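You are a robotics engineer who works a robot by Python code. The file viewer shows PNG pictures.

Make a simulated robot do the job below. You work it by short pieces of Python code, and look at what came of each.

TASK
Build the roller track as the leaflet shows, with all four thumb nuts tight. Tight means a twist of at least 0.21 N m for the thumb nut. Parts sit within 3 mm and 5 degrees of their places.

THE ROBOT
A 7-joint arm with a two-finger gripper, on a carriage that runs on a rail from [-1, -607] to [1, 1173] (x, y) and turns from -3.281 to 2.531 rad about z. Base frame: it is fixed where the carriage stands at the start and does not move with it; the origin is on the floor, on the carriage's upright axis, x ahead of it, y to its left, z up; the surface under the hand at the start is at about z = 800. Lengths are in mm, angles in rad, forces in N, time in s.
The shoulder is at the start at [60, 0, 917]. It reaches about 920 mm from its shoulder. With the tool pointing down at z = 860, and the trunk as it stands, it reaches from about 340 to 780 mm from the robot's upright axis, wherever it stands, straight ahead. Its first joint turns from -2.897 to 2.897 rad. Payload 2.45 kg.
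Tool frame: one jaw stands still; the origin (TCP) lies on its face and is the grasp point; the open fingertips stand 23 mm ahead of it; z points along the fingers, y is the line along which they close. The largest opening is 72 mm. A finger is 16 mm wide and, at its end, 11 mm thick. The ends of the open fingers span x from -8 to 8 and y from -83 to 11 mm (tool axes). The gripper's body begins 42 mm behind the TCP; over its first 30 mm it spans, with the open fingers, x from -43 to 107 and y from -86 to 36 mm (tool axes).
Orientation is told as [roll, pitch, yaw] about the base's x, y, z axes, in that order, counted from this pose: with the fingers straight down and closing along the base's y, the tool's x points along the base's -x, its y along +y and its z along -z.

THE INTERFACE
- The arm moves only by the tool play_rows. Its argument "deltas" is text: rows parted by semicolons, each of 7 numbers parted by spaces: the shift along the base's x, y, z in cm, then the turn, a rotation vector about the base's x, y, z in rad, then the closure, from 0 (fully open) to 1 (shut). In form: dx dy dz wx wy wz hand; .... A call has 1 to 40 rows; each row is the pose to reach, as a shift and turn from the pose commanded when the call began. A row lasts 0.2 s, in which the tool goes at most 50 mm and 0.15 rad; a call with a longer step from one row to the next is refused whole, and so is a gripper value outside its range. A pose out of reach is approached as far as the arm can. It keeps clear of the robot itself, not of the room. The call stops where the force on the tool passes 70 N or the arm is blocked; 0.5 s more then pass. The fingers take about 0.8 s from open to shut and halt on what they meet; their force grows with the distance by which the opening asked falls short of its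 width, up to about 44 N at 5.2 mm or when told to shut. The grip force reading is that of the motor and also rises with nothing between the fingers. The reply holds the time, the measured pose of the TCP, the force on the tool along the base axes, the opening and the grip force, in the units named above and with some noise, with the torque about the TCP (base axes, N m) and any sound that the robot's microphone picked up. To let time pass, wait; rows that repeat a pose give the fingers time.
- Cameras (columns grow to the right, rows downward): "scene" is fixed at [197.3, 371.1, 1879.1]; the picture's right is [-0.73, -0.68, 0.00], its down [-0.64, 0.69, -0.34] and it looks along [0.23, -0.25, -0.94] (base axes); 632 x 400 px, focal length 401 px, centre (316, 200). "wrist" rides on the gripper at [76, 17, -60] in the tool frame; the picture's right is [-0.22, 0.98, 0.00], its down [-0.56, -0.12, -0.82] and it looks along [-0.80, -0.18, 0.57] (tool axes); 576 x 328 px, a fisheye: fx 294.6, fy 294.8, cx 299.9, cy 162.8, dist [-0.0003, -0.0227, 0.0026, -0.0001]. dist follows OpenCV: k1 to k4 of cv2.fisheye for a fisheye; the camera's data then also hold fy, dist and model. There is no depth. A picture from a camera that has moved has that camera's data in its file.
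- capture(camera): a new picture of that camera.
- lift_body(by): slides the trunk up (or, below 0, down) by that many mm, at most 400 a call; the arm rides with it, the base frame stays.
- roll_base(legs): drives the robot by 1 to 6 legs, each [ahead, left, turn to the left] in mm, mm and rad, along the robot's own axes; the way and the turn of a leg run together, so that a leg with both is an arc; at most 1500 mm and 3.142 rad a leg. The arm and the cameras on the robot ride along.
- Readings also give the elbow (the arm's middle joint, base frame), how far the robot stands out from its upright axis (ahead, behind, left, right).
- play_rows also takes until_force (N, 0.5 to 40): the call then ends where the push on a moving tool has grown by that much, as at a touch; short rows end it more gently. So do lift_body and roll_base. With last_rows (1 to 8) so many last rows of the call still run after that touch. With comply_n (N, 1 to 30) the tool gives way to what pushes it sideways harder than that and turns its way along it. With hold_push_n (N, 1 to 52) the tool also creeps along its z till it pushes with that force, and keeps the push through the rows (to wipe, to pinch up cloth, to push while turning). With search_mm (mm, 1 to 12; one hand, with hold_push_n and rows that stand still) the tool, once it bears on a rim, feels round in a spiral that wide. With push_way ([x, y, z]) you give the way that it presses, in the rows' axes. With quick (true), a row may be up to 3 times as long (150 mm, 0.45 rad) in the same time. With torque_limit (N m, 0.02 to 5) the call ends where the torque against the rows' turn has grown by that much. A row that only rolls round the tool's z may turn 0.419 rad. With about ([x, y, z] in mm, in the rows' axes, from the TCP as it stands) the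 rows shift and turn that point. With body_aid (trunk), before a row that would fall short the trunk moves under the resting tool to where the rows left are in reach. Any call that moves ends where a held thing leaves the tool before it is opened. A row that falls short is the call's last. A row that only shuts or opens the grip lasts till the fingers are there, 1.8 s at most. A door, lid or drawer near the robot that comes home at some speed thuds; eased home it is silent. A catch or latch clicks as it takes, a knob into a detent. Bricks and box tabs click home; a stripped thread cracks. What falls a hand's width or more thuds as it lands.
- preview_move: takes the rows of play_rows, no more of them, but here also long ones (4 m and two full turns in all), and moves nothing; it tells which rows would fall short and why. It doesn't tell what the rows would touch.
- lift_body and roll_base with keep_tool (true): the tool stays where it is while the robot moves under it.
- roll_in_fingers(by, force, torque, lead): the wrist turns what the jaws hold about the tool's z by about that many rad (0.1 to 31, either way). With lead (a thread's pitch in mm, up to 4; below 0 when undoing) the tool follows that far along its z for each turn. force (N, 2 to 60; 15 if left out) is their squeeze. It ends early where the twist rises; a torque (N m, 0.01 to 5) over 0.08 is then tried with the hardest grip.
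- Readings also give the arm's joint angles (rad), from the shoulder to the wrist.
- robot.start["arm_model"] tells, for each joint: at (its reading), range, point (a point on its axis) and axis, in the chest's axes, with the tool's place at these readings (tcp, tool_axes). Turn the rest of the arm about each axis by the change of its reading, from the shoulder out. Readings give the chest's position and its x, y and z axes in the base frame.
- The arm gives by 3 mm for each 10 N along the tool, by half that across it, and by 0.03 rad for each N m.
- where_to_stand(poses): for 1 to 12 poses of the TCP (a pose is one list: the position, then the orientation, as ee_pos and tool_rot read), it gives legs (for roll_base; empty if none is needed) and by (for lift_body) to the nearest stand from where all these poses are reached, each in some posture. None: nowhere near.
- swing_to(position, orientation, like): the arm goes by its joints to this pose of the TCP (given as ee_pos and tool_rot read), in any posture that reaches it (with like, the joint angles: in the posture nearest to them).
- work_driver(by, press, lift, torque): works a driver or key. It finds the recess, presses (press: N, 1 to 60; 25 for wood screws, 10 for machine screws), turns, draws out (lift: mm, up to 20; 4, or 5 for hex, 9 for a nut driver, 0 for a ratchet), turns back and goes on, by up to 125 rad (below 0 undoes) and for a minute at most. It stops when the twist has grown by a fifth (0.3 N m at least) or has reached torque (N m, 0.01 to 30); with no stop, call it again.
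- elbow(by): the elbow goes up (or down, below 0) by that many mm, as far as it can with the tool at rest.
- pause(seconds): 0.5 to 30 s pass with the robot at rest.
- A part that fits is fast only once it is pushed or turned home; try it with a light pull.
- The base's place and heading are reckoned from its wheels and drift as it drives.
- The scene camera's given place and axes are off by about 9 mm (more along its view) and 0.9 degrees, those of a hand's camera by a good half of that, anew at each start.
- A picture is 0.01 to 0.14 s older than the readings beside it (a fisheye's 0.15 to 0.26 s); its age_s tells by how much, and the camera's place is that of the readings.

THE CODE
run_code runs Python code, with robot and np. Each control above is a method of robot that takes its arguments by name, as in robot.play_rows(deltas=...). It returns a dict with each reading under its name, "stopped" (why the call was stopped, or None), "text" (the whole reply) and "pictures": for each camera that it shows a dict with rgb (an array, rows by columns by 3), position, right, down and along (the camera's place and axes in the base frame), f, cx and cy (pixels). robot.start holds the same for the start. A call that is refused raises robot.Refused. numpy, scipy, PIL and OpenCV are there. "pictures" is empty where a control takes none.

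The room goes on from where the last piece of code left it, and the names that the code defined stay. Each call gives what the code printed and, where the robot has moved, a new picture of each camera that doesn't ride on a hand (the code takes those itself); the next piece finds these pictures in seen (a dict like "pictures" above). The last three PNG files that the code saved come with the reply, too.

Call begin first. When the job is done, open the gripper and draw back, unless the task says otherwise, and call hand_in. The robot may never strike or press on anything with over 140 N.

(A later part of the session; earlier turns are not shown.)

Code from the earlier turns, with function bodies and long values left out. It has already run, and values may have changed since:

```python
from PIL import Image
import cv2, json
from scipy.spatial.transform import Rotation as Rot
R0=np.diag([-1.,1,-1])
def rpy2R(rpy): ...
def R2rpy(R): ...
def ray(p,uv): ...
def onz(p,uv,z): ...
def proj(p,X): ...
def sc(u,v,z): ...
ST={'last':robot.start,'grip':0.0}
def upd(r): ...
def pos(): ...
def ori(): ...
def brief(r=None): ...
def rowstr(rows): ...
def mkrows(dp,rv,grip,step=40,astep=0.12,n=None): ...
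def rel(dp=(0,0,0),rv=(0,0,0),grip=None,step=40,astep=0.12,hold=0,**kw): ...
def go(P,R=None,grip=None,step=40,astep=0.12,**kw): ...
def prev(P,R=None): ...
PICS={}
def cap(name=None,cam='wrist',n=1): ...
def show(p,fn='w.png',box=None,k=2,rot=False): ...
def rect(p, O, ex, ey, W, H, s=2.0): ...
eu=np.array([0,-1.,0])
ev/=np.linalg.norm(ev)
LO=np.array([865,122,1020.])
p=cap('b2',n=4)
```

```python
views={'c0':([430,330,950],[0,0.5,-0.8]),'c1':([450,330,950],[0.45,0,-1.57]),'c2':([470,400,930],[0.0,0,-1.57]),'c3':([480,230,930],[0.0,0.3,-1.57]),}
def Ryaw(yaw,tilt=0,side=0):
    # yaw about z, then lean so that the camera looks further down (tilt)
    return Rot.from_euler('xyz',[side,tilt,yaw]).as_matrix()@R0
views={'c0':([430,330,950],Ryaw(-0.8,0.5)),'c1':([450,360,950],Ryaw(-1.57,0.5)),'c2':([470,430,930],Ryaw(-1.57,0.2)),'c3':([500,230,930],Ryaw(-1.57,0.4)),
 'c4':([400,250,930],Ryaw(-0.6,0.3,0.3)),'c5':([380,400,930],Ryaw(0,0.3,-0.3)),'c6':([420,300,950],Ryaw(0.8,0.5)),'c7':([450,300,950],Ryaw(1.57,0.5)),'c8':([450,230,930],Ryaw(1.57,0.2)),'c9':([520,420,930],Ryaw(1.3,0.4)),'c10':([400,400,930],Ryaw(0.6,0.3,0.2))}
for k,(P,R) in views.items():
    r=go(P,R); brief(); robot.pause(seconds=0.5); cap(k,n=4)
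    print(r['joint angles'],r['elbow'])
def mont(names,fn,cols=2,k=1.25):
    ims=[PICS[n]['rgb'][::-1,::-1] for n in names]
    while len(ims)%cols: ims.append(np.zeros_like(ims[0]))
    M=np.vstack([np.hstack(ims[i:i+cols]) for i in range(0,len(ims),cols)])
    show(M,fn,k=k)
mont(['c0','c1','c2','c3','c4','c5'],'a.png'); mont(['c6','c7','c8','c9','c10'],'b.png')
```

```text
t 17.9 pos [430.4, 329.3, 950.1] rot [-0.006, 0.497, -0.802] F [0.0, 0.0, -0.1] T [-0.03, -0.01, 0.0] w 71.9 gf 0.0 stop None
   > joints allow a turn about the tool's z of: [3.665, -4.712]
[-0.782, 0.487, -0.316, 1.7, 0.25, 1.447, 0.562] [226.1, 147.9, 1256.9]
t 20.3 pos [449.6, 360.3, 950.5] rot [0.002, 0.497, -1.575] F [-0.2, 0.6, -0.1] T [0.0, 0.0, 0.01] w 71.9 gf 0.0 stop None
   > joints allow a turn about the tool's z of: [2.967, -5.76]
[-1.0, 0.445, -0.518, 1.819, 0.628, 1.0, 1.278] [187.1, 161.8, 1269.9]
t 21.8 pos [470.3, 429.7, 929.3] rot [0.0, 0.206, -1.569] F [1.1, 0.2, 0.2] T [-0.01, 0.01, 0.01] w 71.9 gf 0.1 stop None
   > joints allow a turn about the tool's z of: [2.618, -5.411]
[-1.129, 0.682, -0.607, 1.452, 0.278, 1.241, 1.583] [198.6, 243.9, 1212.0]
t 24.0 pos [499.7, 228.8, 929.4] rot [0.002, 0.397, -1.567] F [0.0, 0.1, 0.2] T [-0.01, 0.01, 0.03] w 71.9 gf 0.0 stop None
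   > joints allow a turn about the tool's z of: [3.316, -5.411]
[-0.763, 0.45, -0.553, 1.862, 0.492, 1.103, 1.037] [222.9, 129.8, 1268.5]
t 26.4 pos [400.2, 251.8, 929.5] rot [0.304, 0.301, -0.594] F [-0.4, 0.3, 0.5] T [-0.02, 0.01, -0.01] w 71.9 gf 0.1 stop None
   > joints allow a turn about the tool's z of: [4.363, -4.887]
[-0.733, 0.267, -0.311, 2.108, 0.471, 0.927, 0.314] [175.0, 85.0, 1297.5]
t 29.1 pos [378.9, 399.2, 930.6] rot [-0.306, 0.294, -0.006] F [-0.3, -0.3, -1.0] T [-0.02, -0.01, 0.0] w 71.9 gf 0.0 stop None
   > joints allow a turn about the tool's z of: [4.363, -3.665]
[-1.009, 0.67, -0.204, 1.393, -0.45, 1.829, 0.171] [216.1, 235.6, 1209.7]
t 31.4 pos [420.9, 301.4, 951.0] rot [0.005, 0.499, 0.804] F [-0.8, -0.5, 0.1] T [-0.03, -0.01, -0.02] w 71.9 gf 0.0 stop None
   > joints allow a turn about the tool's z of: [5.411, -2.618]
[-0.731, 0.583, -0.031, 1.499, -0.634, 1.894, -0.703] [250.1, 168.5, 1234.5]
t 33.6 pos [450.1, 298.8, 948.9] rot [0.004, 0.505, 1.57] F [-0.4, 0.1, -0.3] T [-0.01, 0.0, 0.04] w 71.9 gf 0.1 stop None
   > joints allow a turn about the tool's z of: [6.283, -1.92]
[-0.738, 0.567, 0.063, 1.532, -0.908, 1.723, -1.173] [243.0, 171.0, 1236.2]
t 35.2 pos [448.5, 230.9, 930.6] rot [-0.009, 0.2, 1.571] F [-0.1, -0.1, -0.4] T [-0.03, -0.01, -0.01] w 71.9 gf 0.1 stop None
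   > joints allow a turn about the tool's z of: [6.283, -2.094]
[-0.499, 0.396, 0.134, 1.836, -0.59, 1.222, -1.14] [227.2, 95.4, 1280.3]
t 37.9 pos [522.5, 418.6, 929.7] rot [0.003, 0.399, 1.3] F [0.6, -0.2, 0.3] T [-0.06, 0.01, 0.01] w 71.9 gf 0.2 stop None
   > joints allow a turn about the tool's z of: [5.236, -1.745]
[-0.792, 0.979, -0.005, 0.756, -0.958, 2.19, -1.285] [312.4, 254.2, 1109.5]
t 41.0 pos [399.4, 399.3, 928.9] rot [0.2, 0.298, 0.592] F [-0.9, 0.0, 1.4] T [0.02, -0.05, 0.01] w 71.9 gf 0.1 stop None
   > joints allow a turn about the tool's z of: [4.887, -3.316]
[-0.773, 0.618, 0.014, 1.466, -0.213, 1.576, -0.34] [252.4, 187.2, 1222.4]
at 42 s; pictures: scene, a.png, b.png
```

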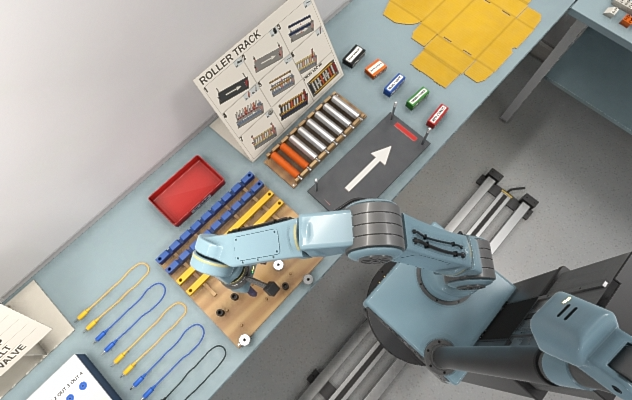

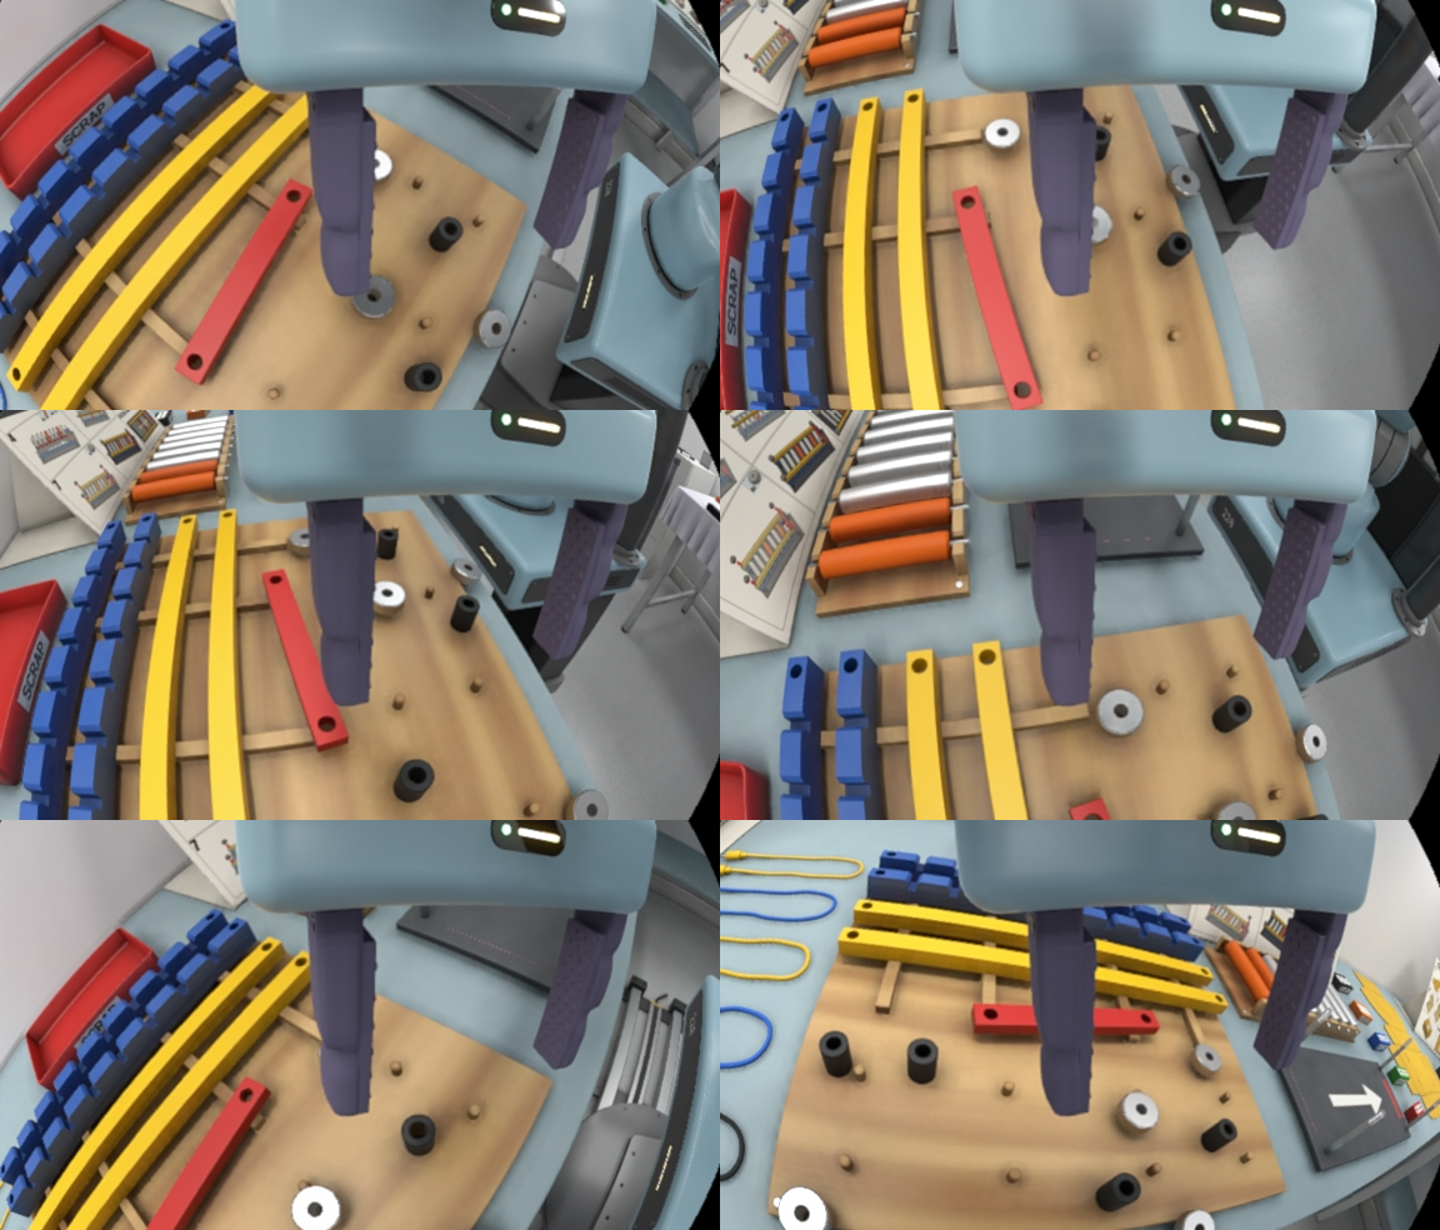

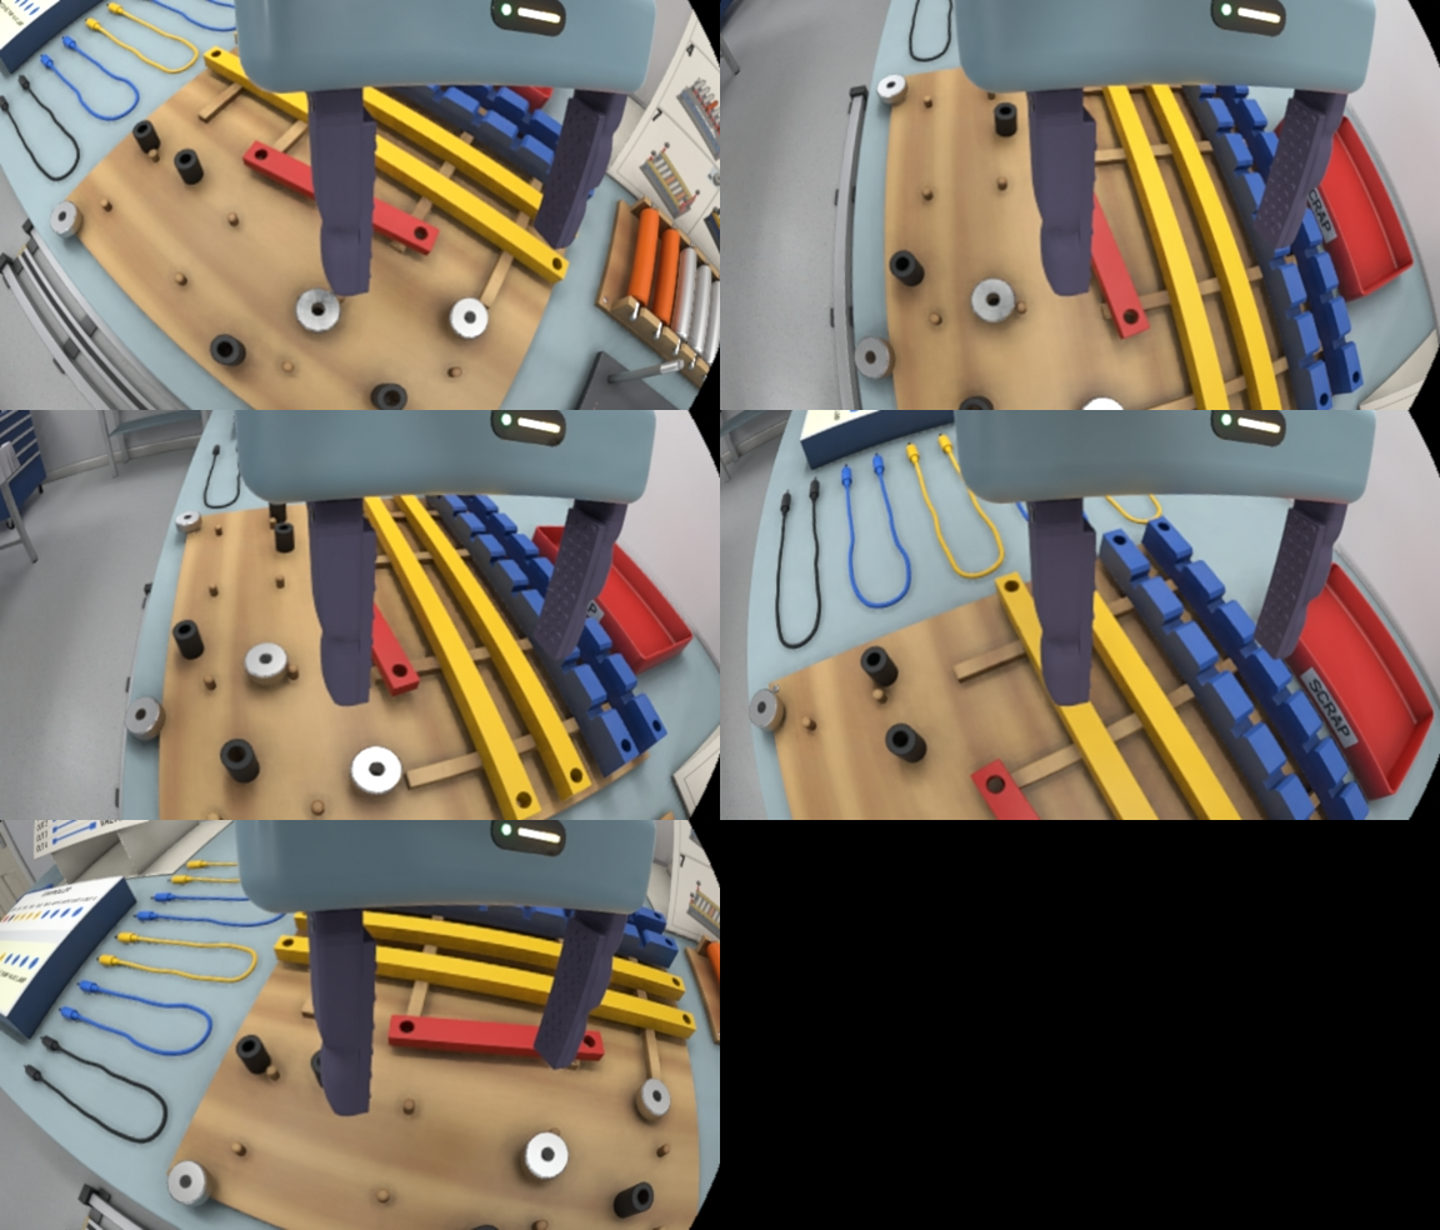

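```python
from scipy.optimize import least_squares
raw={
'c0':dict(Y1b=(16,374),Ra=(293,195),Rb=(194,361),N2=(374,296),N3=(494,328),S1=(449,229),S2=(427,377),B1a=(229,28)),
'c1':dict(B1a=(786,115),B2a=(822,107),Y1a=(868,104),Y2a=(912,98),N1=(1002,131),Ra=(967,201),Rb=(1022,389),N3=(1187,181),S2=(1180,242)),
'c2':dict(B1a=(115,524),B2a=(149,521),Y1a=(187,520),Y2a=(229,516),Ra=(275,579),Rb=(326,723),N2=(387,593),N3=(468,568),S2=(469,605),S3=(415,774),N4=(591,810),S1=(389,535)),
'c3':dict(B1a=(797,672),B2a=(850,665),Y1a=(919,665),Y2a=(987,656),N1=(1121,711),S1=(1238,709),N3=(1314,742)),
'c4':dict(B1a=(212,917),B2a=(237,928),Y1a=(265,945),Y2a=(301,961),Ra=(249,1094),N2=(314,1209),S1=(419,1131)),
'c5':dict(B1b=(891,856),B2b=(879,874),Y1b=(866,906),Y2b=(850,935),Rb=(990,1013),Ra=(1146,1017),Y1a=(1204,971),Y2a=(1216,1001),N1=(1210,1057),N2=(1139,1109),S4=(833,1045),S3=(922,1050),S1=(1225,1131),S2=(1123,1187),N4=(801,1213)),
'c6':dict(Y2b=(215,54),S4=(143,130),S3=(186,159),Rb=(261,154),Ra=(420,233),Y2a=(557,263),N4=(63,217),N2=(318,309),N1=(470,317),S2=(224,350),S1=(388,400)),
'c7':dict(N4=(890,85),S3=(1005,112),S2=(902,263),N2=(993,299),N3=(870,358),Ra=(1130,316),B2a=(1322,399),B1a=(1356,377)),
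'c8':dict(N4=(186,519),S3=(283,531),S2=(183,630),N2=(266,658),N3=(141,715),S1=(235,754),N1=(377,768),Ra=(399,670),Y2a=(524,799),Y1a=(576,775),B2a=(625,745),B1a=(657,726)),
'c9':dict(N4=(762,708),S4=(875,659),S3=(901,738),Rb=(995,784),Y2b=(1011,586),B2b=(1119,540),B1b=(1161,526)),
'c10':dict(Y1b=(302,917),Y2b=(288,943),S4=(250,1047),Rb=(406,1026),Ra=(589,1041),Y1a=(676,982),Y2a=(688,1018),N1=(656,1098),N2=(547,1154),S1=(641,1194),N4=(185,1181))}
OBS=[]
for v,d in raw.items():
    for n,(X,Y) in d.items(): OBS.append((v,n,np.array([575.5-(X%720)/1.25,327.5-(Y%410)/1.25])))
raw2={'b0':dict(B1b=(229,188),B2b=(217,253),Y1b=(217,334),Y2b=(210,413),B2a=(872,181),Y1a=(889,257),Y2a=(913,326),Rb=(442,512),N1=(866,482),N2=(703,631),N3=(803,814),S4=(241,628),S3=(352,613),S1=(872,647),S2=(661,775)),
'b1':dict(B1b=(213,52),B2b=(194,103),Y1b=(180,175),Y2b=(159,244),Rb=(397,321),N1=(903,299),S4=(147,459),S3=(277,430),S1=(931,473),S2=(659,636),N3=(857,707),N4=(147,743)),
'b2':dict(B1b=(131,434),B2b=(109,529),Y1b=(108,653),Y2b=(101,771),B1a=(1000,321),B2a=(1047,400),Y1a=(1085,507),Y2a=(1133,605))}
for v,d in raw2.items():
    for n,(X,Y) in d.items(): OBS.append((v,n,np.array([575.5-X/2.5,327.5-Y/2.5])))
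def camR(p):
    M=np.stack([p['right'],p['down'],p['along']],1); U,_,Vt=np.linalg.svd(M); return U@Vt
# nominal mount
ms=[(PICS[k]['R'].T@(PICS[k]['position']-PICS[k]['tcp']), Rot.from_matrix(PICS[k]['R'].T@camR(PICS[k]))) for k in PICS]
print(np.array([m[0] for m in ms]))
MR=Rot.concatenate([m[1] for m in ms]).mean(); MT=np.mean([m[0] for m in ms],0)
print(MT,MR.as_matrix().round(4)); print(np.array([(m[1]*MR.inv()).as_rotvec() for m in ms])*1000)
CAL=np.zeros(6)
def corr(p,cal=None,d=None):
    cal=CAL if cal is None else cal
    Rc=camR(p); o=np.array(p['position'])+Rc@cal[:3]; Rc=Rc@Rot.from_rotvec(cal[3:6]).as_matrix()
    if d is not None:
        o=o+d[:3]; Rc=Rot.from_rotvec(d[3:]).as_matrix()@Rc
    q=dict(p); q['position']=o; q['right'],q['down'],q['along']=Rc.T
    if len(cal)>6: q['f']=p['f']*(1+cal[6]); q['fy']=p['fy']*(1+cal[6])
    return q
def tri(rays):
    A=np.zeros((3,3)); b=np.zeros(3)
    for o,d in rays:
        M=np.eye(3)-np.outer(d,d); A+=M; b+=M@o
    return np.linalg.solve(A,b)
def BA(OBS,sp=0.3,sr=0.0015,spx=0.4,fitcal=True,cal0=None):
    cal0=CAL if cal0 is None else cal0; nc=len(cal0)
    vs=sorted({o[0] for o in OBS}); ns=sorted({o[1] for o in OBS})
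    X0=np.array([tri([(corr(PICS[v],cal0)['position'],ray(corr(PICS[v],cal0),uv)) for v,m,uv in OBS if m==n]) for n in ns])
    byv={v:([ns.index(o[1]) for o in OBS if o[0]==v],np.array([o[2] for o in OBS if o[0]==v])) for v in vs}
    def f(x,raw=False):
        cal=x[:nc] if fitcal else cal0; D=x[nc:nc+6*len(vs)].reshape(-1,6); X=x[nc+6*len(vs):].reshape(-1,3)
        out=[]
        for i,v in enumerate(vs):
            out.append((proj(corr(PICS[v],cal,D[i]),X[byv[v][0]])-byv[v][1]))
        if raw: return out
        return np.concatenate([np.concatenate(out).ravel()/spx,(D/np.array([sp]*3+[sr]*3)).ravel(),x[:nc]/np.array([5,5,5,.01,.01,.01,.003][:nc])])
    x0=np.concatenate([cal0,np.zeros(6*len(vs)),X0.ravel()])
    s=least_squares(f,x0,loss='soft_l1',f_scale=2,x_scale='jac')
    x=s.x; cov=np.linalg.inv(s.jac.T@s.jac); sd=np.sqrt(np.diag(cov))
    res=f(x,True); print('rms px',np.sqrt(np.mean(np.concatenate(res)**2)))
    print('cal',x[:3],x[3:nc]*1000,'sd',sd[:3],sd[3:nc]*1000)
    return x[:nc],dict(zip(vs,x[nc:nc+6*len(vs)].reshape(-1,6))),dict(zip(ns,x[nc+6*len(vs):].reshape(-1,3))),dict(zip(vs,res))
cal,D,PT,res=BA(OBS,spx=0.6)
for k in D: print(k,D[k][:3],D[k][3:]*1000,np.abs(res[k]).max().round(2))
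for k in PT: print(k,PT[k])
```

```text
[[ 75.46  16.38 -58.58]
 [ 76.38  15.16 -59.46]
 [ 75.9   15.69 -59.4 ]
 [ 75.82  16.46 -60.01]
 [ 75.93  16.03 -59.38]
 [ 77.51  14.53 -58.03]
 [ 74.99  16.63 -58.85]
 [ 74.93  16.48 -60.25]
 [ 76.19  15.87 -58.32]
 [ 75.27  16.7  -59.96]
 [ 74.54  16.86 -59.64]
 [ 74.4   17.81 -59.95]
 [ 76.4   15.9  -60.54]
 [ 75.54  16.1  -59.81]
 [ 76.13  16.94 -58.76]
 [ 76.81  16.52 -58.28]
 [ 77.73  16.71 -59.69]
 [ 78.11  16.38 -59.31]
 [ 77.8   15.36 -58.75]
 [ 76.73  17.24 -59.66]]
[ 76.13  16.29 -59.33] [[-0.22 -0.56 -0.8 ]
 [ 0.98 -0.13 -0.18]
 [-0.   -0.82  0.57]]
[[ 2.43 -0.95 -0.14]
 [ 1.49 -1.76  0.88]
 [-1.46 -0.19  0.42]
 [-0.55  0.55 -1.14]
 [ 1.59 -1.28 -1.09]
 [ 1.79  1.   -0.34]
 [-0.59  1.17 -0.08]
 [-1.67 -0.75 -0.9 ]
 [-0.28 -0.13  2.56]
 [-0.58 -0.47 -0.94]
 [-0.9   1.29 -2.8 ]
 [-0.09  1.09 -0.94]
 [-0.09 -0.43 -0.13]
 [ 1.76 -0.29  2.75]
 [-2.99 -0.07 -0.02]
 [-0.04  1.    2.07]
 [ 1.48  0.04  2.77]
 [-1.7   1.33  0.34]
 [ 1.05 -2.24 -1.22]
 [-0.65  1.09 -2.04]]
rms px 0.6707285925446255
cal [ 6.17 -2.78 -4.67] [-8.23 -0.12  8.67] sd [0.36 0.6  0.82] [1.45 1.56 1.73]
b0 [ 0.3  -0.08  0.  ] [-0.12 -2.11 -0.34] 0.82
b1 [-0.29  0.18 -0.49] [0.6  3.57 0.16] 1.09
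b2 [-0.08 -0.33  0.06] [-1.59  0.74 -3.75] 1.02
c0 [-0.2   0.16  0.18] [-0.21  0.39  0.53] 2.09
c1 [ 0.11 -0.01 -0.34] [ 1.27 -0.05  0.01] 1.49
c10 [ 0.21 -0.11  0.28] [-0.45 -2.64  0.57] 3.19
c2 [-0.04  0.61  0.13] [ 0.99 -0.44  1.88] 1.54
c3 [ 0.1  -0.29  0.01] [-1.21 -0.41 -0.37] 1.5
c4 [0.03 0.21 0.08] [ 0.84 -1.05  1.62] 2.07
c5 [ 0.08 -0.38  0.3 ] [-3.26 -1.07  0.19] 1.61
c6 [ 0.44  0.09 -0.16] [ 0.16 -0.88 -0.27] 1.98
c7 [-0.29 -0.06 -0.19] [-0.8   1.77 -0.61] 0.97
c8 [ 0.05 -0.11  0.02] [ 0.31 -0.25 -1.79] 1.44
c9 [-0.46  0.2   0.02] [0.95 2.55 0.39] 0.6
B1a [651.35 180.54 839.87]
B1b [654.73 511.57 839.18]
B2a [613.21 180.52 838.  ]
B2b [616.48 512.85 837.04]
N1 [463.46 224.12 822.41]
N2 [414.48 307.73 821.7 ]
N3 [329.58 280.99 814.1 ]
N4 [343.42 501.05 821.15]
Ra [493.91 280.97 825.26]
Rb [478.05 404.27 824.94]
S1 [393.03 242.46 828.1 ]
S2 [360.85 335.63 828.33]
S3 [440.66 444.91 828.1 ]
S4 [438.23 498.39 826.36]
Y1a [572.46 181.17 830.06]
Y1b [575.14 512.65 827.66]
Y2a [532.91 181.31 829.24]
Y2b [535.22 512.77 827.78]
at 42 s; pictures: none, as the robot has not moved
```

```python
ps=[robot.capture(camera='wrist')['pictures']['wrist'] for _ in range(8)]
print(np.array([p['position'] for p in ps])); print(np.array([p['along'] for p in ps])*1000)
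for _ in range(6):
    r=robot.pause(seconds=0.5); print(r['ee_pos'],r['tool_rot'],r['joint angles'],r['force'],r['torque'],r['chest position'],r['robot x, y, heading'])
upd(r)
CAL=cal
# contact sheet of rectified patches
def patch(p,X,half=12,s=5):
    # top view: up = +x, left = +y
    return rect(p,np.array(X)+[half,half,0],[0,-1,0],[-1,0,0],2*half,2*half,s)
names=sorted(PT); rows=[]
for n in names:
    ims=[patch(corr(PICS[v],cal,D[v]),PT[n],16,2.5) for v,m,uv in OBS if m==n]
    while len(ims)<12: ims.append(np.zeros_like(ims[0]))
    rows.append(np.hstack(ims[:12]))
show(np.vstack(rows),'a.png',k=1); print(names)
```

```text
[[ 350.8  372.7 1010.6]
 [ 350.8  372.7 1010.6]
 [ 350.8  372.7 1010.6]
 [ 350.8  372.7 1010.6]
 [ 350.8  372.7 1010.6]
 [ 350.8  372.7 1010.6]
 [ 350.8  372.7 1010.6]
 [ 350.8  372.7 1010.6]]
[[ 521.3  279.4 -806.4]
 [ 521.3  279.4 -806.4]
 [ 521.3  279.4 -806.4]
 [ 521.3  279.4 -806.4]
 [ 521.3  279.4 -806.4]
 [ 521.3  279.4 -806.4]
 [ 521.3  279.4 -806.4]
 [ 521.3  279.4 -806.4]]
[399.2, 399.1, 929.3] [0.2, 0.298, 0.592] [-0.773, 0.618, 0.014, 1.466, -0.213, 1.576, -0.34] [-0.3, -0.3, 0.0] [0.01, 0.02, -0.01] [-0.8, -0.8, 916.1] [1.3, 1.0, -0.001]
[399.2, 399.1, 929.3] [0.2, 0.298, 0.592] [-0.773, 0.618, 0.014, 1.466, -0.213, 1.576, -0.34] [0.0, 0.1, 0.5] [0.03, 0.0, -0.03] [-0.8, -0.8, 916.1] [1.3, 1.0, -0.001]
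[399.2, 399.1, 929.2] [0.2, 0.298, 0.592] [-0.773, 0.618, 0.014, 1.466, -0.213, 1.576, -0.34] [-0.1, 0.3, -0.6] [0.01, 0.02, 0.01] [-0.8, -0.8, 916.1] [1.3, 1.0, -0.001]
[399.2, 399.1, 929.3] [0.2, 0.298, 0.592] [-0.773, 0.618, 0.014, 1.466, -0.213, 1.576, -0.34] [-0.1, 0.6, -0.1] [0.02, 0.01, 0.0] [-0.8, -0.8, 916.1] [1.3, 1.0, -0.001]
[399.2, 399.1, 929.3] [0.2, 0.298, 0.592] [-0.773, 0.618, 0.014, 1.466, -0.213, 1.576, -0.34] [-1.1, -0.4, -0.7] [-0.01, -0.02, 0.03] [-0.8, -0.8, 916.1] [1.3, 1.0, -0.001]
[399.2, 399.1, 929.2] [0.2, 0.298, 0.592] [-0.773, 0.618, 0.014, 1.466, -0.213, 1.576, -0.34] [-1.1, -0.5, 0.3] [0.03, 0.02, 0.01] [-0.8, -0.8, 916.1] [1.3, 1.0, -0.001]
['B1a', 'B1b', 'B2a', 'B2b', 'N1', 'N2', 'N3', 'N4', 'Ra', 'Rb', 'S1', 'S2', 'S3', 'S4', 'Y1a', 'Y1b', 'Y2a', 'Y2b']
at 45 s; pictures: scene, a.png
```

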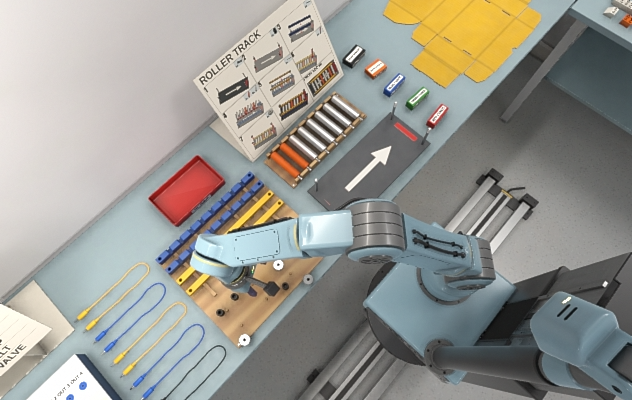

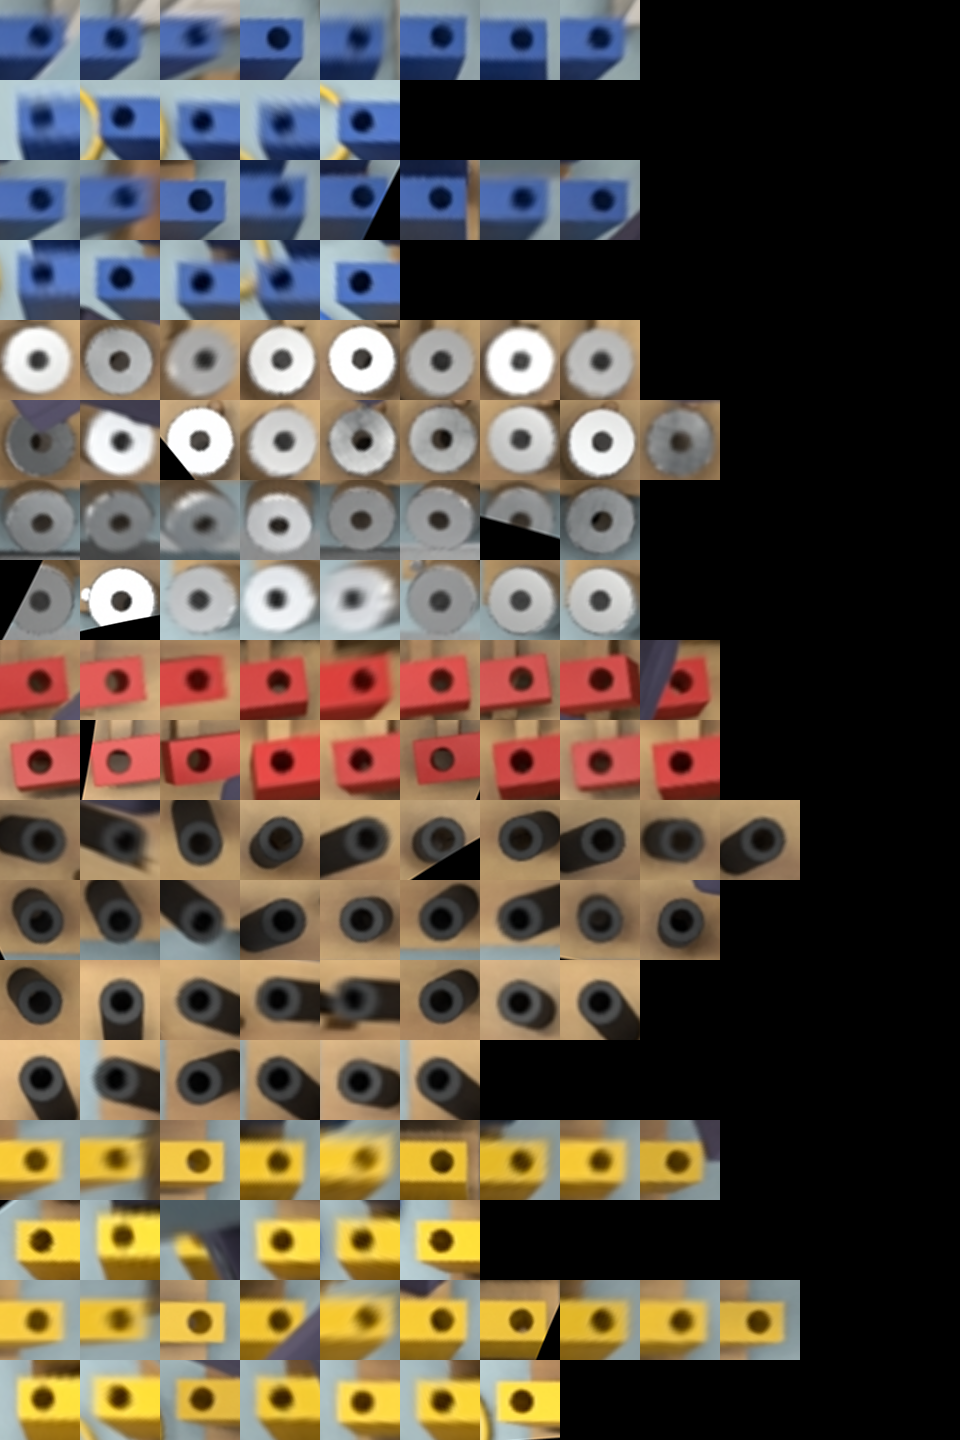

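```python
from scipy.ndimage import map_coordinates, gaussian_filter
def sample(p,X,img=None):
    uv=proj(p,X); im=p['rgb'].astype(np.float32) if img is None else img
    if im.ndim==2: return map_coordinates(im,[uv[...,1],uv[...,0]],order=3,mode='nearest')
    return np.stack([map_coordinates(im[...,c],[uv[...,1],uv[...,0]],order=3,mode='nearest') for c in range(3)],-1)
def circfit(p,X,r0,dr=2.2,sign=1,ex=(1,0,0),ey=(0,1,0),it=2,angs=None,fixr=False):
    X=np.array(X,float); ex=np.array(ex,float); ey=np.array(ey,float)
    g=p['rgb'].astype(np.float32).sum(2)
    a=np.linspace(0,2*np.pi,48,endpoint=False) if angs is None else np.array(angs)
    for _ in range(it):
        rr=np.arange(r0-dr,r0+dr+1e-6,0.05)
        dirs=np.cos(a)[:,None]*ex+np.sin(a)[:,None]*ey
        V=sample(p,X+rr[None,:,None]*dirs[:,None,:],g)
        G=np.gradient(gaussian_filter(V,(0,4)),axis=1)
        G=G*sign if sign else np.abs(G)
        i=G.argmax(1); e=rr[i]; ok=(i>1)&(i<len(rr)-2)
        if ok.sum()<8: return X,np.nan,9
        P2=np.stack([e*np.cos(a),e*np.sin(a)],1)[ok]
        s=least_squares(lambda x:np.linalg.norm(P2-x[:2],axis=1)-(r0 if fixr else x[2]),[0,0,r0],loss='soft_l1',f_scale=0.15)
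        X=X+s.x[0]*ex+s.x[1]*ey
    return X,s.x[2],np.sqrt(np.mean(s.fun**2))+ (1-ok.mean())
OB2=[]; RAD={}
for v,n,uv in OBS:
    q=corr(PICS[v],cal,D[v]); X=onz(q,uv,PT[n][2])
    d=PT[n]-q['position']; dist=np.linalg.norm(d); cosi=-d[2]/dist
    mmpx=dist/295/cosi
    Xc,r_,e=circfit(q,X,4.3)
    u=proj(q,Xc)
    good=e<0.3 and mmpx<1.5 and n!='N3' and 7<u[0]<568 and 7<u[1]<320
    if good: OB2.append((v,n,u)); RAD.setdefault(n,[]).append(r_)
print(len(OB2)); print({k:(len(v),np.round(np.mean(v),2)) for k,v in RAD.items()})
OB2=[o for o in OB2 if len(RAD[o[1]])>=2]
cal2,D2,PT2,res=BA(OB2,spx=0.2,cal0=cal)
for k in D2: print(k,D2[k][:3],D2[k][3:]*1000,len(res[k]),np.abs(res[k]).max().round(2))
for k in PT2: print(k,PT2[k])
```

```text
88
{'Y1b': (2, np.float64(4.68)), 'Ra': (8, np.float64(4.63)), 'Rb': (9, np.float64(4.71)), 'N2': (9, np.float64(4.07)), 'S1': (8, np.float64(4.66)), 'N1': (7, np.float64(3.99)), 'S2': (8, np.float64(4.48)), 'S3': (7, np.float64(4.46)), 'N4': (6, np.float64(4.12)), 'B1a': (1, np.float64(4.55)), 'B2a': (4, np.float64(4.52)), 'Y1a': (3, np.float64(4.65)), 'Y2a': (5, np.float64(4.65)), 'S4': (6, np.float64(4.43)), 'Y2b': (3, np.float64(4.62)), 'B2b': (2, np.float64(4.44))}
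rms px 0.07235218177277752
cal [ 6.36 -1.43 -4.29] [-3.82  0.81  8.7 ] sd [0.26 0.49 0.71] [1.08 1.24 1.52]
b0 [ 0.25 -0.29  0.24] [-0.74 -3.38  0.31] 8 0.32
b1 [-0.47  0.17 -0.23] [ 0.6   2.22 -0.1 ] 7 0.15
b2 [-0.21 -0.35  0.12] [-2.81  0.73 -2.33] 6 0.18
c0 [-0.07  0.09 -0.18] [ 0.48  0.47 -0.35] 5 0.14
c1 [0.13 0.06 0.11] [ 0.33 -0.37 -0.45] 4 0.12
c10 [ 0.51 -0.06  0.3 ] [-0.34 -1.82 -0.19] 7 0.26
c2 [-0.07  0.47  0.13] [1.39 0.17 0.16] 6 0.15
c3 [ 0.23 -0.1  -0.15] [-0.17 -1.23  0.7 ] 5 0.09
c4 [-0.11  0.18  0.11] [ 0.5  -0.13  1.11] 3 0.1
c5 [ 0.29 -0.37  0.04] [-2.23 -1.43  0.27] 7 0.12
c6 [ 0.41  0.02 -0.19] [ 0.81 -0.84 -0.41] 10 0.15
c7 [-0.3  -0.01 -0.28] [-0.27  2.6   0.62] 5 0.14
c8 [ 0.   -0.14  0.23] [-0.27 -0.31 -0.98] 8 0.08
c9 [-0.77  0.38 -0.24] [0.57 2.59 0.6 ] 6 0.15
B2a [613.13 181.02 839.2 ]
B2b [612.87 509.05 841.75]
N1 [463.76 224.13 822.36]
N2 [414.37 307.64 822.31]
N4 [343.86 500.88 822.62]
Ra [493.92 281.37 825.06]
Rb [477.95 404.32 825.1 ]
S1 [393.42 242.44 829.36]
S2 [361.22 335.55 829.41]
S3 [440.16 444.9  829.43]
S4 [437.82 497.55 829.42]
Y1a [573.04 181.28 829.02]
Y1b [574.23 510.73 829.97]
Y2a [532.94 181.47 829.05]
Y2b [534.89 511.94 828.48]
at 45 s; pictures: none, as the robot has not moved
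```

```python
CAL=cal2.copy()
def settle(t=0.5): return upd(robot.pause(seconds=t))
def look(name,P,R,n=3,**kw):
    r=go(P,R,**kw)
    if r['stopped'] or 'out of reach' in r['text']: brief(r)
    settle(); return cap(name,n=n)
go([420,300,1000],Ryaw(0,0.3))
views={'p0':([420,60,980],Ryaw(0,0.5)),'p1':([420,-100,1000],Ryaw(0,0.5)),'p2':([420,-240,980],Ryaw(0,0.5)),'p3':([430,-200,980],Ryaw(-1.57,0.3)),'p4':([430,100,980],Ryaw(-1.57,0.3)),'p5':([600,0,970],Ryaw(-1.57,0.3))}
for k,(P,R) in views.items():
    look(k,P,R); print(ST['last']['joint angles'],ST['last']['elbow'])
mont(list(views),'a.png')
```

```text
[-0.374, 0.326, -0.302, 1.859, -0.426, 1.773, -0.532] [214.8, 46.9, 1293.0]
[-0.091, 0.333, -0.401, 1.792, -0.609, 1.845, -0.904] [226.5, 2.9, 1290.0]
[0.164, 0.473, -0.463, 1.656, -0.632, 1.77, -1.152] [270.3, -53.7, 1263.4]
[-0.052, 0.403, -0.862, 1.836, 0.063, 1.567, 0.099] [241.7, -17.8, 1280.5]
[-0.813, 0.168, -0.764, 2.08, 0.195, 1.147, 1.021] [146.5, 53.7, 1309.5]
[-0.326, 0.597, -0.674, 1.508, 0.216, 1.559, 0.606] [306.1, 59.2, 1238.2]
at 60 s; pictures: scene, a.png
```

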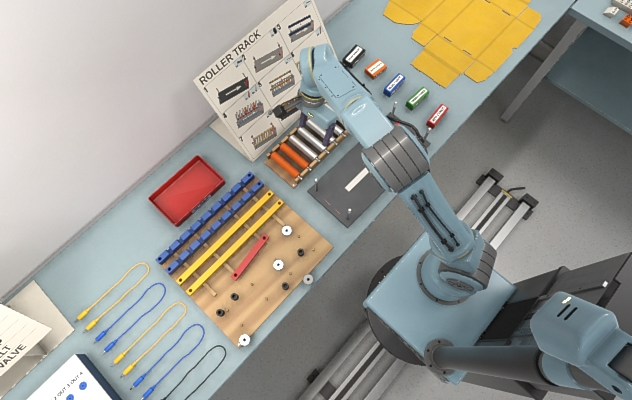

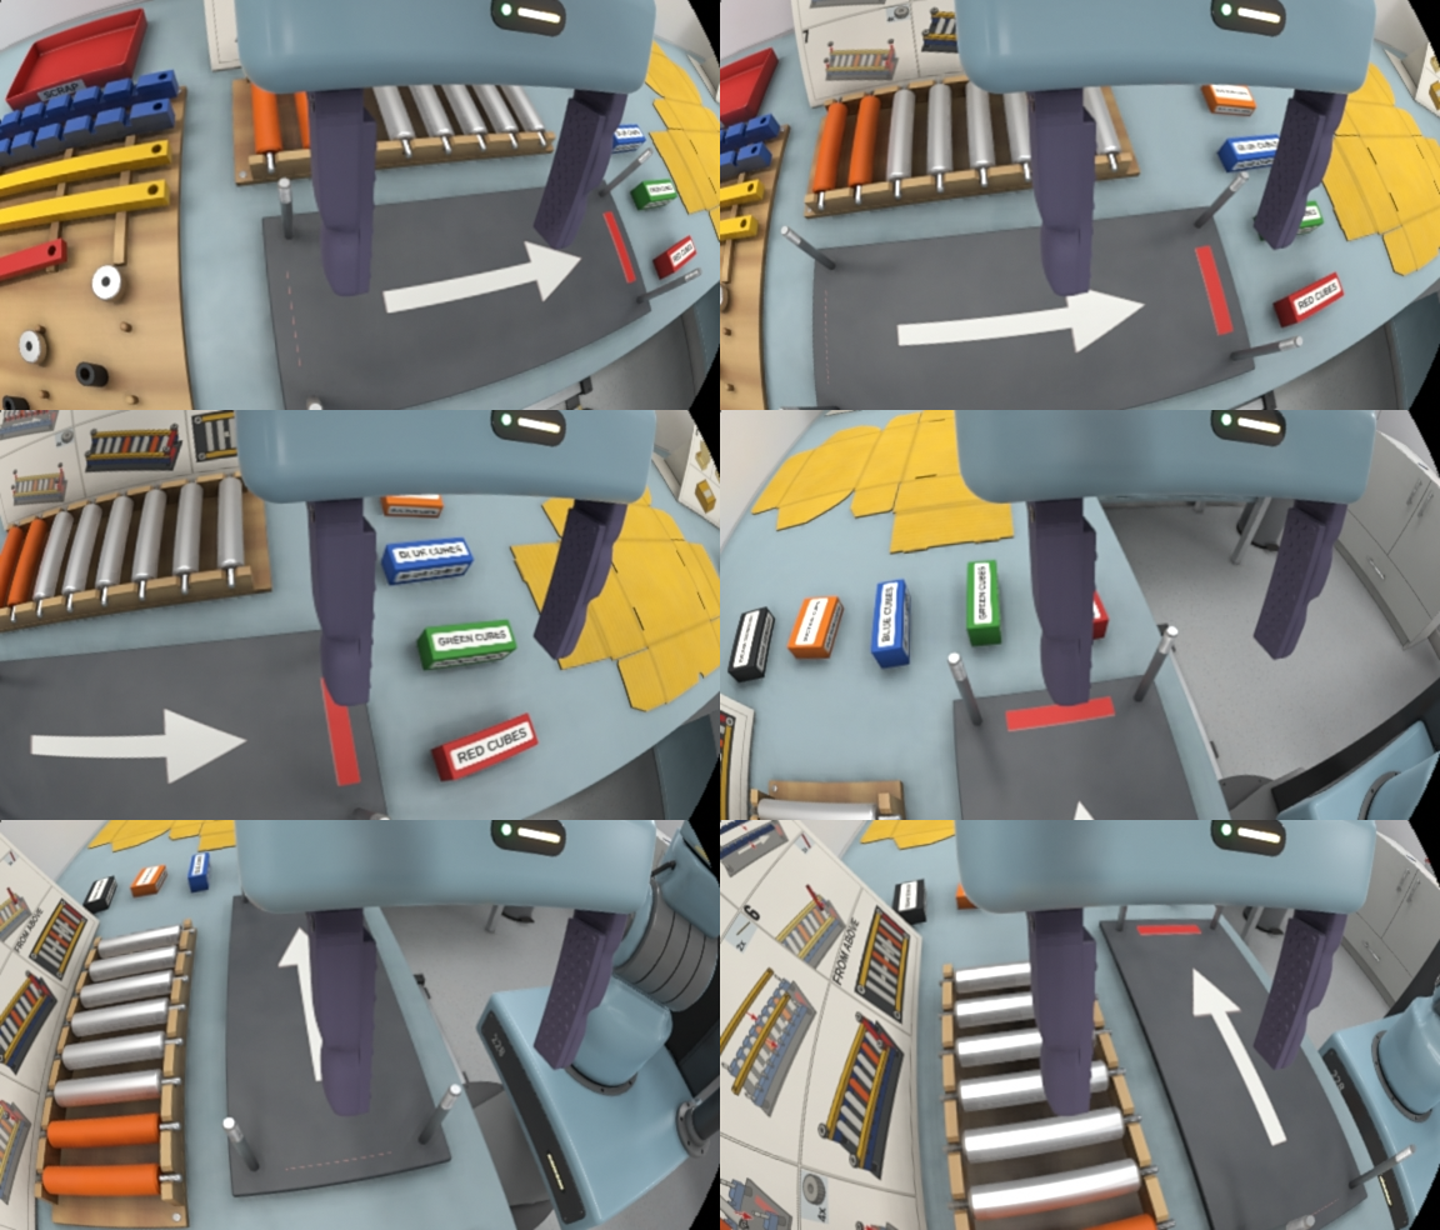

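```python
def mp(X,Y): return np.array([575.5-(X%720)/1.25,327.5-(Y%410)/1.25])
def trip(obs):
    rs=[(corr(PICS[v])['position'],ray(corr(PICS[v]),uv)) for v,uv in obs]
    X=tri(rs); return X,[round(float(np.linalg.norm(np.cross(X-o,d))),1) for o,d in rs]
for n,o in dict(At=dict(p0=(284,183),p1=(786,231),p4=(228,1122)),Ab=dict(p0=(288,235),p1=(830,265),p4=(254,1166)),
 Bt=dict(p4=(456,1087),p5=(1411,1151),p0=(315,404)),Bb=dict(p4=(426,1140),p5=(1357,1184)),
 Ct=dict(p0=(648,152),p1=(1244,175),p3=(953,656)),Cb=dict(p0=(604,191),p1=(1200,224),p3=(976,722)),
 Dt=dict(p0=(697,273),p1=(1299,341),p3=(1173,630)),Db=dict(p0=(641,299),p1=(1234,356),p3=(1138,697)),
 arrowtip=dict(p0=(581,258),p1=(1145,304),p2=(247,741),p3=(1080,801),p5=(1194,968)),
 ax1=dict(p0=(271,169),p1=(821,208),p4=(177,1172)),ax3=dict(p1=(897,191),p4=(180,1080),p2=(38,611),p5=(1158,1170))).items():
    print(n,*trip([(v,mp(*uv)) for v,uv in o.items()]))
def top(p,x0,x1,y0,y1,z,s=3,grid=10):
    im=rect(p,[x1,y1,z],[0,-1,0],[-1,0,0],y1-y0,x1-x0,s).copy()
    if grid:
        for x in range(int(np.ceil(x0/grid)*grid),int(x1)+1,grid):
            j=int(round((x1-x)*s)); cv2.line(im,(0,j),(8,j),(255,0,0),1)
            if x%(2*grid)==0: cv2.putText(im,str(x),(10,j+4),0,0.4,(255,0,0),1)
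        for y in range(int(np.ceil(y0/grid)*grid),int(y1)+1,grid):
            i=int(round((y1-y)*s)); cv2.line(im,(i,0),(i,8),(255,0,0),1)
            if y%(2*grid)==0: cv2.putText(im,str(y),(i-12,20),0,0.4,(255,0,0),1)
    return im
show(top(corr(PICS['p5']),510,700,-230,130,825,3.5),'a.png',k=1)
show(PICS['p4'],'b.png',box=(380,0,576,260),k=5,rot=True)
```

```text
At [489.17  76.84 885.68] [0.7, 0.5, 0.5]
Ab [488.54  77.87 810.69] [0.4, 0.7, 0.3]
Bt [366.39  81.31 886.98] [2.6, 2.3, 1.1]
Bb [365.34  84.13 816.84] [0.3, 0.3]
Ct [ 482.19 -257.4   890.55] [0.8, 0.5, 0.5]
Cb [ 478.66 -248.36  818.31] [0.8, 2.5, 2.7]
Dt [ 354.71 -251.47  892.88] [0.8, 0.8, 0.9]
Db [ 356.83 -247.35  813.16] [1.7, 1.1, 1.8]
arrowtip [ 419.26 -180.32  810.63] [0.5, 0.5, 0.9, 1.2, 2.0]
ax1 [538.45  83.1  827.18] [1.3, 1.3, 1.8]
ax3 [539.93   8.45 827.53] [2.3, 2.8, 2.5, 2.6]
at 60 s; pictures: a.png, b.png
```

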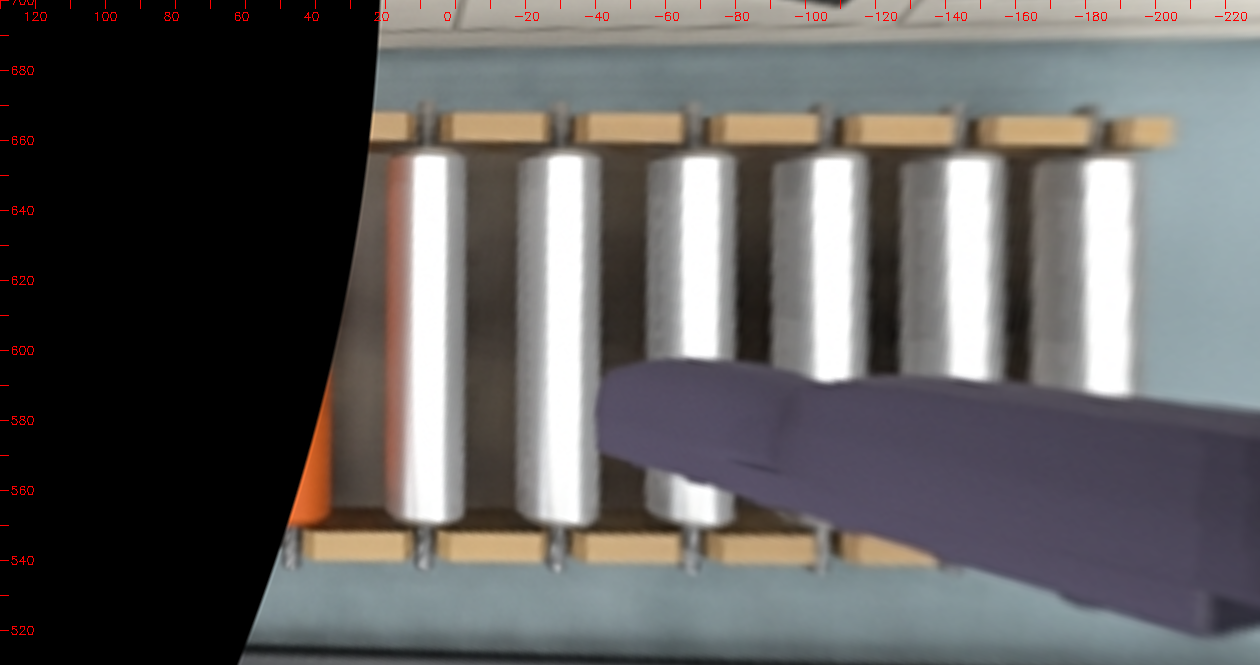

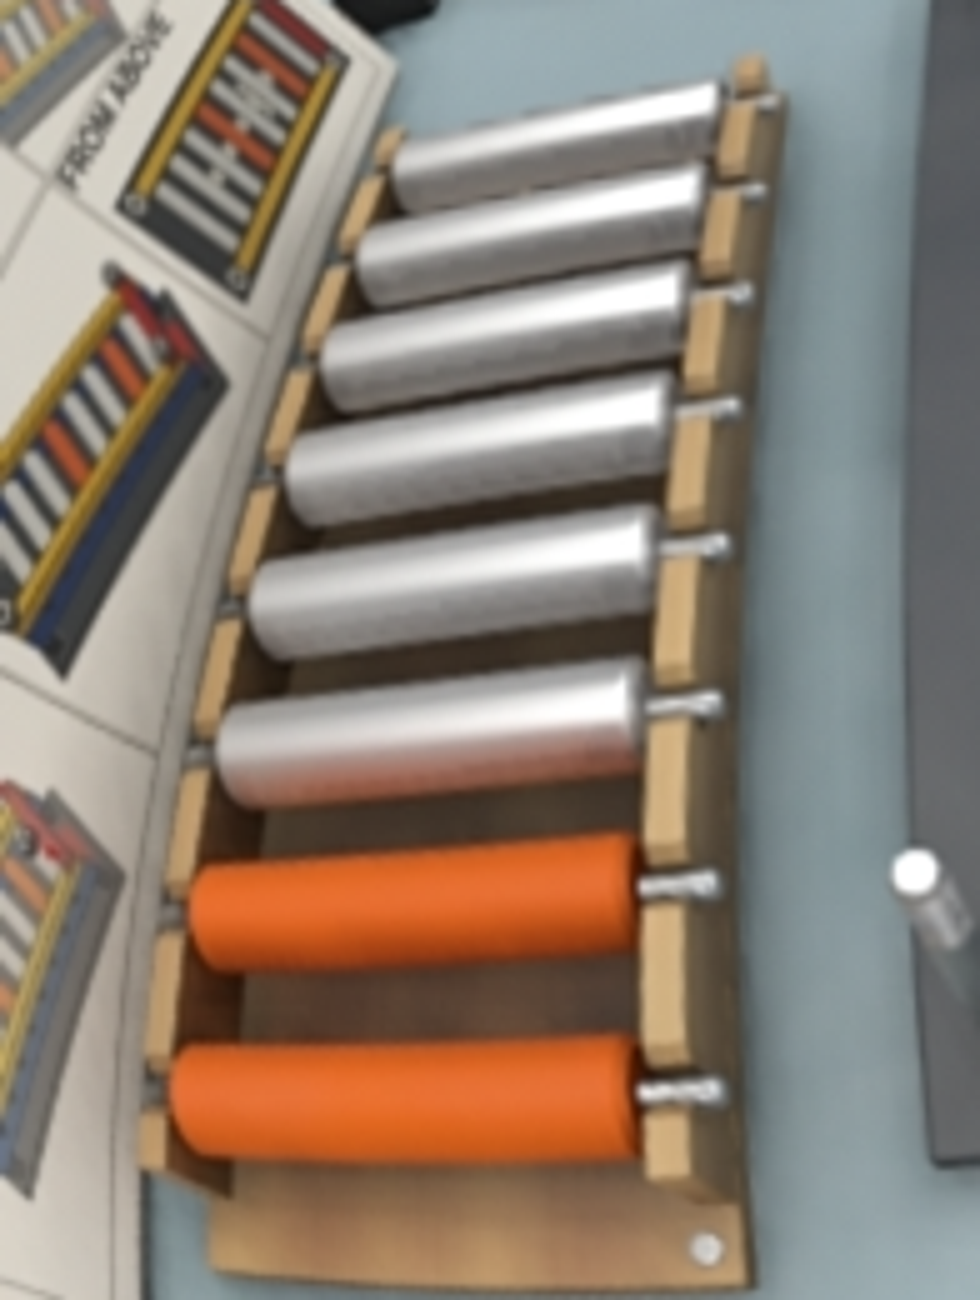

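```python
def toolcam(cal=None):
    # camera in the tool frame, averaged over settled pictures
    p=dict(PICS['p0']); p['position']=MT.copy(); M=MR.as_matrix(); p['right'],p['down'],p['along']=M.T
    return corr(p,cal)
ks=['p0','p1','p2','p3','p4','p5']
ms=[(PICS[k]['R'].T@(PICS[k]['position']-PICS[k]['tcp']), Rot.from_matrix(PICS[k]['R'].T@camR(PICS[k]))) for k in ks]
print(np.array([m[0] for m in ms]))
MR=Rot.concatenate([m[1] for m in ms]).mean(); MT=np.mean([m[0] for m in ms],0)
print(toolcam()['position'])
def overlay(p,segs,box=(0,0,576,328),k=4,rot=True,img=None,pts=()):
    src=(img if img is not None else p['rgb'])
    im=np.array(Image.fromarray(src).crop(box).resize(((box[2]-box[0])*k,(box[3]-box[1])*k),Image.BICUBIC))
    for sg in segs:
        col=(0,255,0)
        if isinstance(sg,tuple): sg,col=sg
        sg=np.array(sg,float)
        if len(sg)<12:
            sg=np.concatenate([np.linspace(a,b,10) for a,b in zip(sg[:-1],sg[1:])])
        uv=(proj(p,sg)-np.array(box[:2])+0.5)*k-0.5
        cv2.polylines(im,[np.round(uv*16).astype(np.int32)],False,col,1,cv2.LINE_AA,4)
    for X in pts:
        uv=(proj(p,X)-np.array(box[:2])+0.5)*k-0.5
        cv2.drawMarker(im,tuple(int(round(t)) for t in uv),(255,0,255),cv2.MARKER_CROSS,9,1)
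    return im[::-1,::-1] if rot else im
def fingsegs(w):
    return [[(8,0,23),(8,11,23),(-8,11,23),(-8,0,23),(8,0,23),(8,0,-42)],[(8,-w,23),(8,-w-11,23),(-8,-w-11,23),(-8,-w,23),(8,-w,23),(8,-w,-42)],[(-8,-w,23),(-8,-w,-42)],[(-8,0,23),(-8,0,-42)]]
go([480,200,1000],Ryaw(0,0)); settle(); p=cap('f72',n=3)
a=overlay(toolcam(),fingsegs(72),(60,60,380,280),3,img=p['rgb'])
rel(grip=0.7,hold=3); settle(); brief(); p=cap('f20',n=3)
b=overlay(toolcam(),fingsegs(p['w']),(60,60,380,280),3,img=p['rgb'])
show(np.vstack([a,b]),'a.png',k=1)
```

```text
[[ 76.92  14.84 -59.4 ]
 [ 75.67  14.82 -59.07]
 [ 76.38  16.1  -58.99]
 [ 76.68  18.73 -60.16]
 [ 75.19  16.6  -58.95]
 [ 74.59  16.76 -59.5 ]]
[ 78.75  23.46 -60.64]
t 65.9 pos [481.2, 199.6, 1000.8] rot [-0.003, -0.002, -0.003] F [0.1, 0.2, 0.3] T [-0.01, 0.0, -0.03] w 21.8 gf 0.1 stop None
   > mean force: [-0.22, -0.01, 0.17]
at 66 s; pictures: scene, a.png
```

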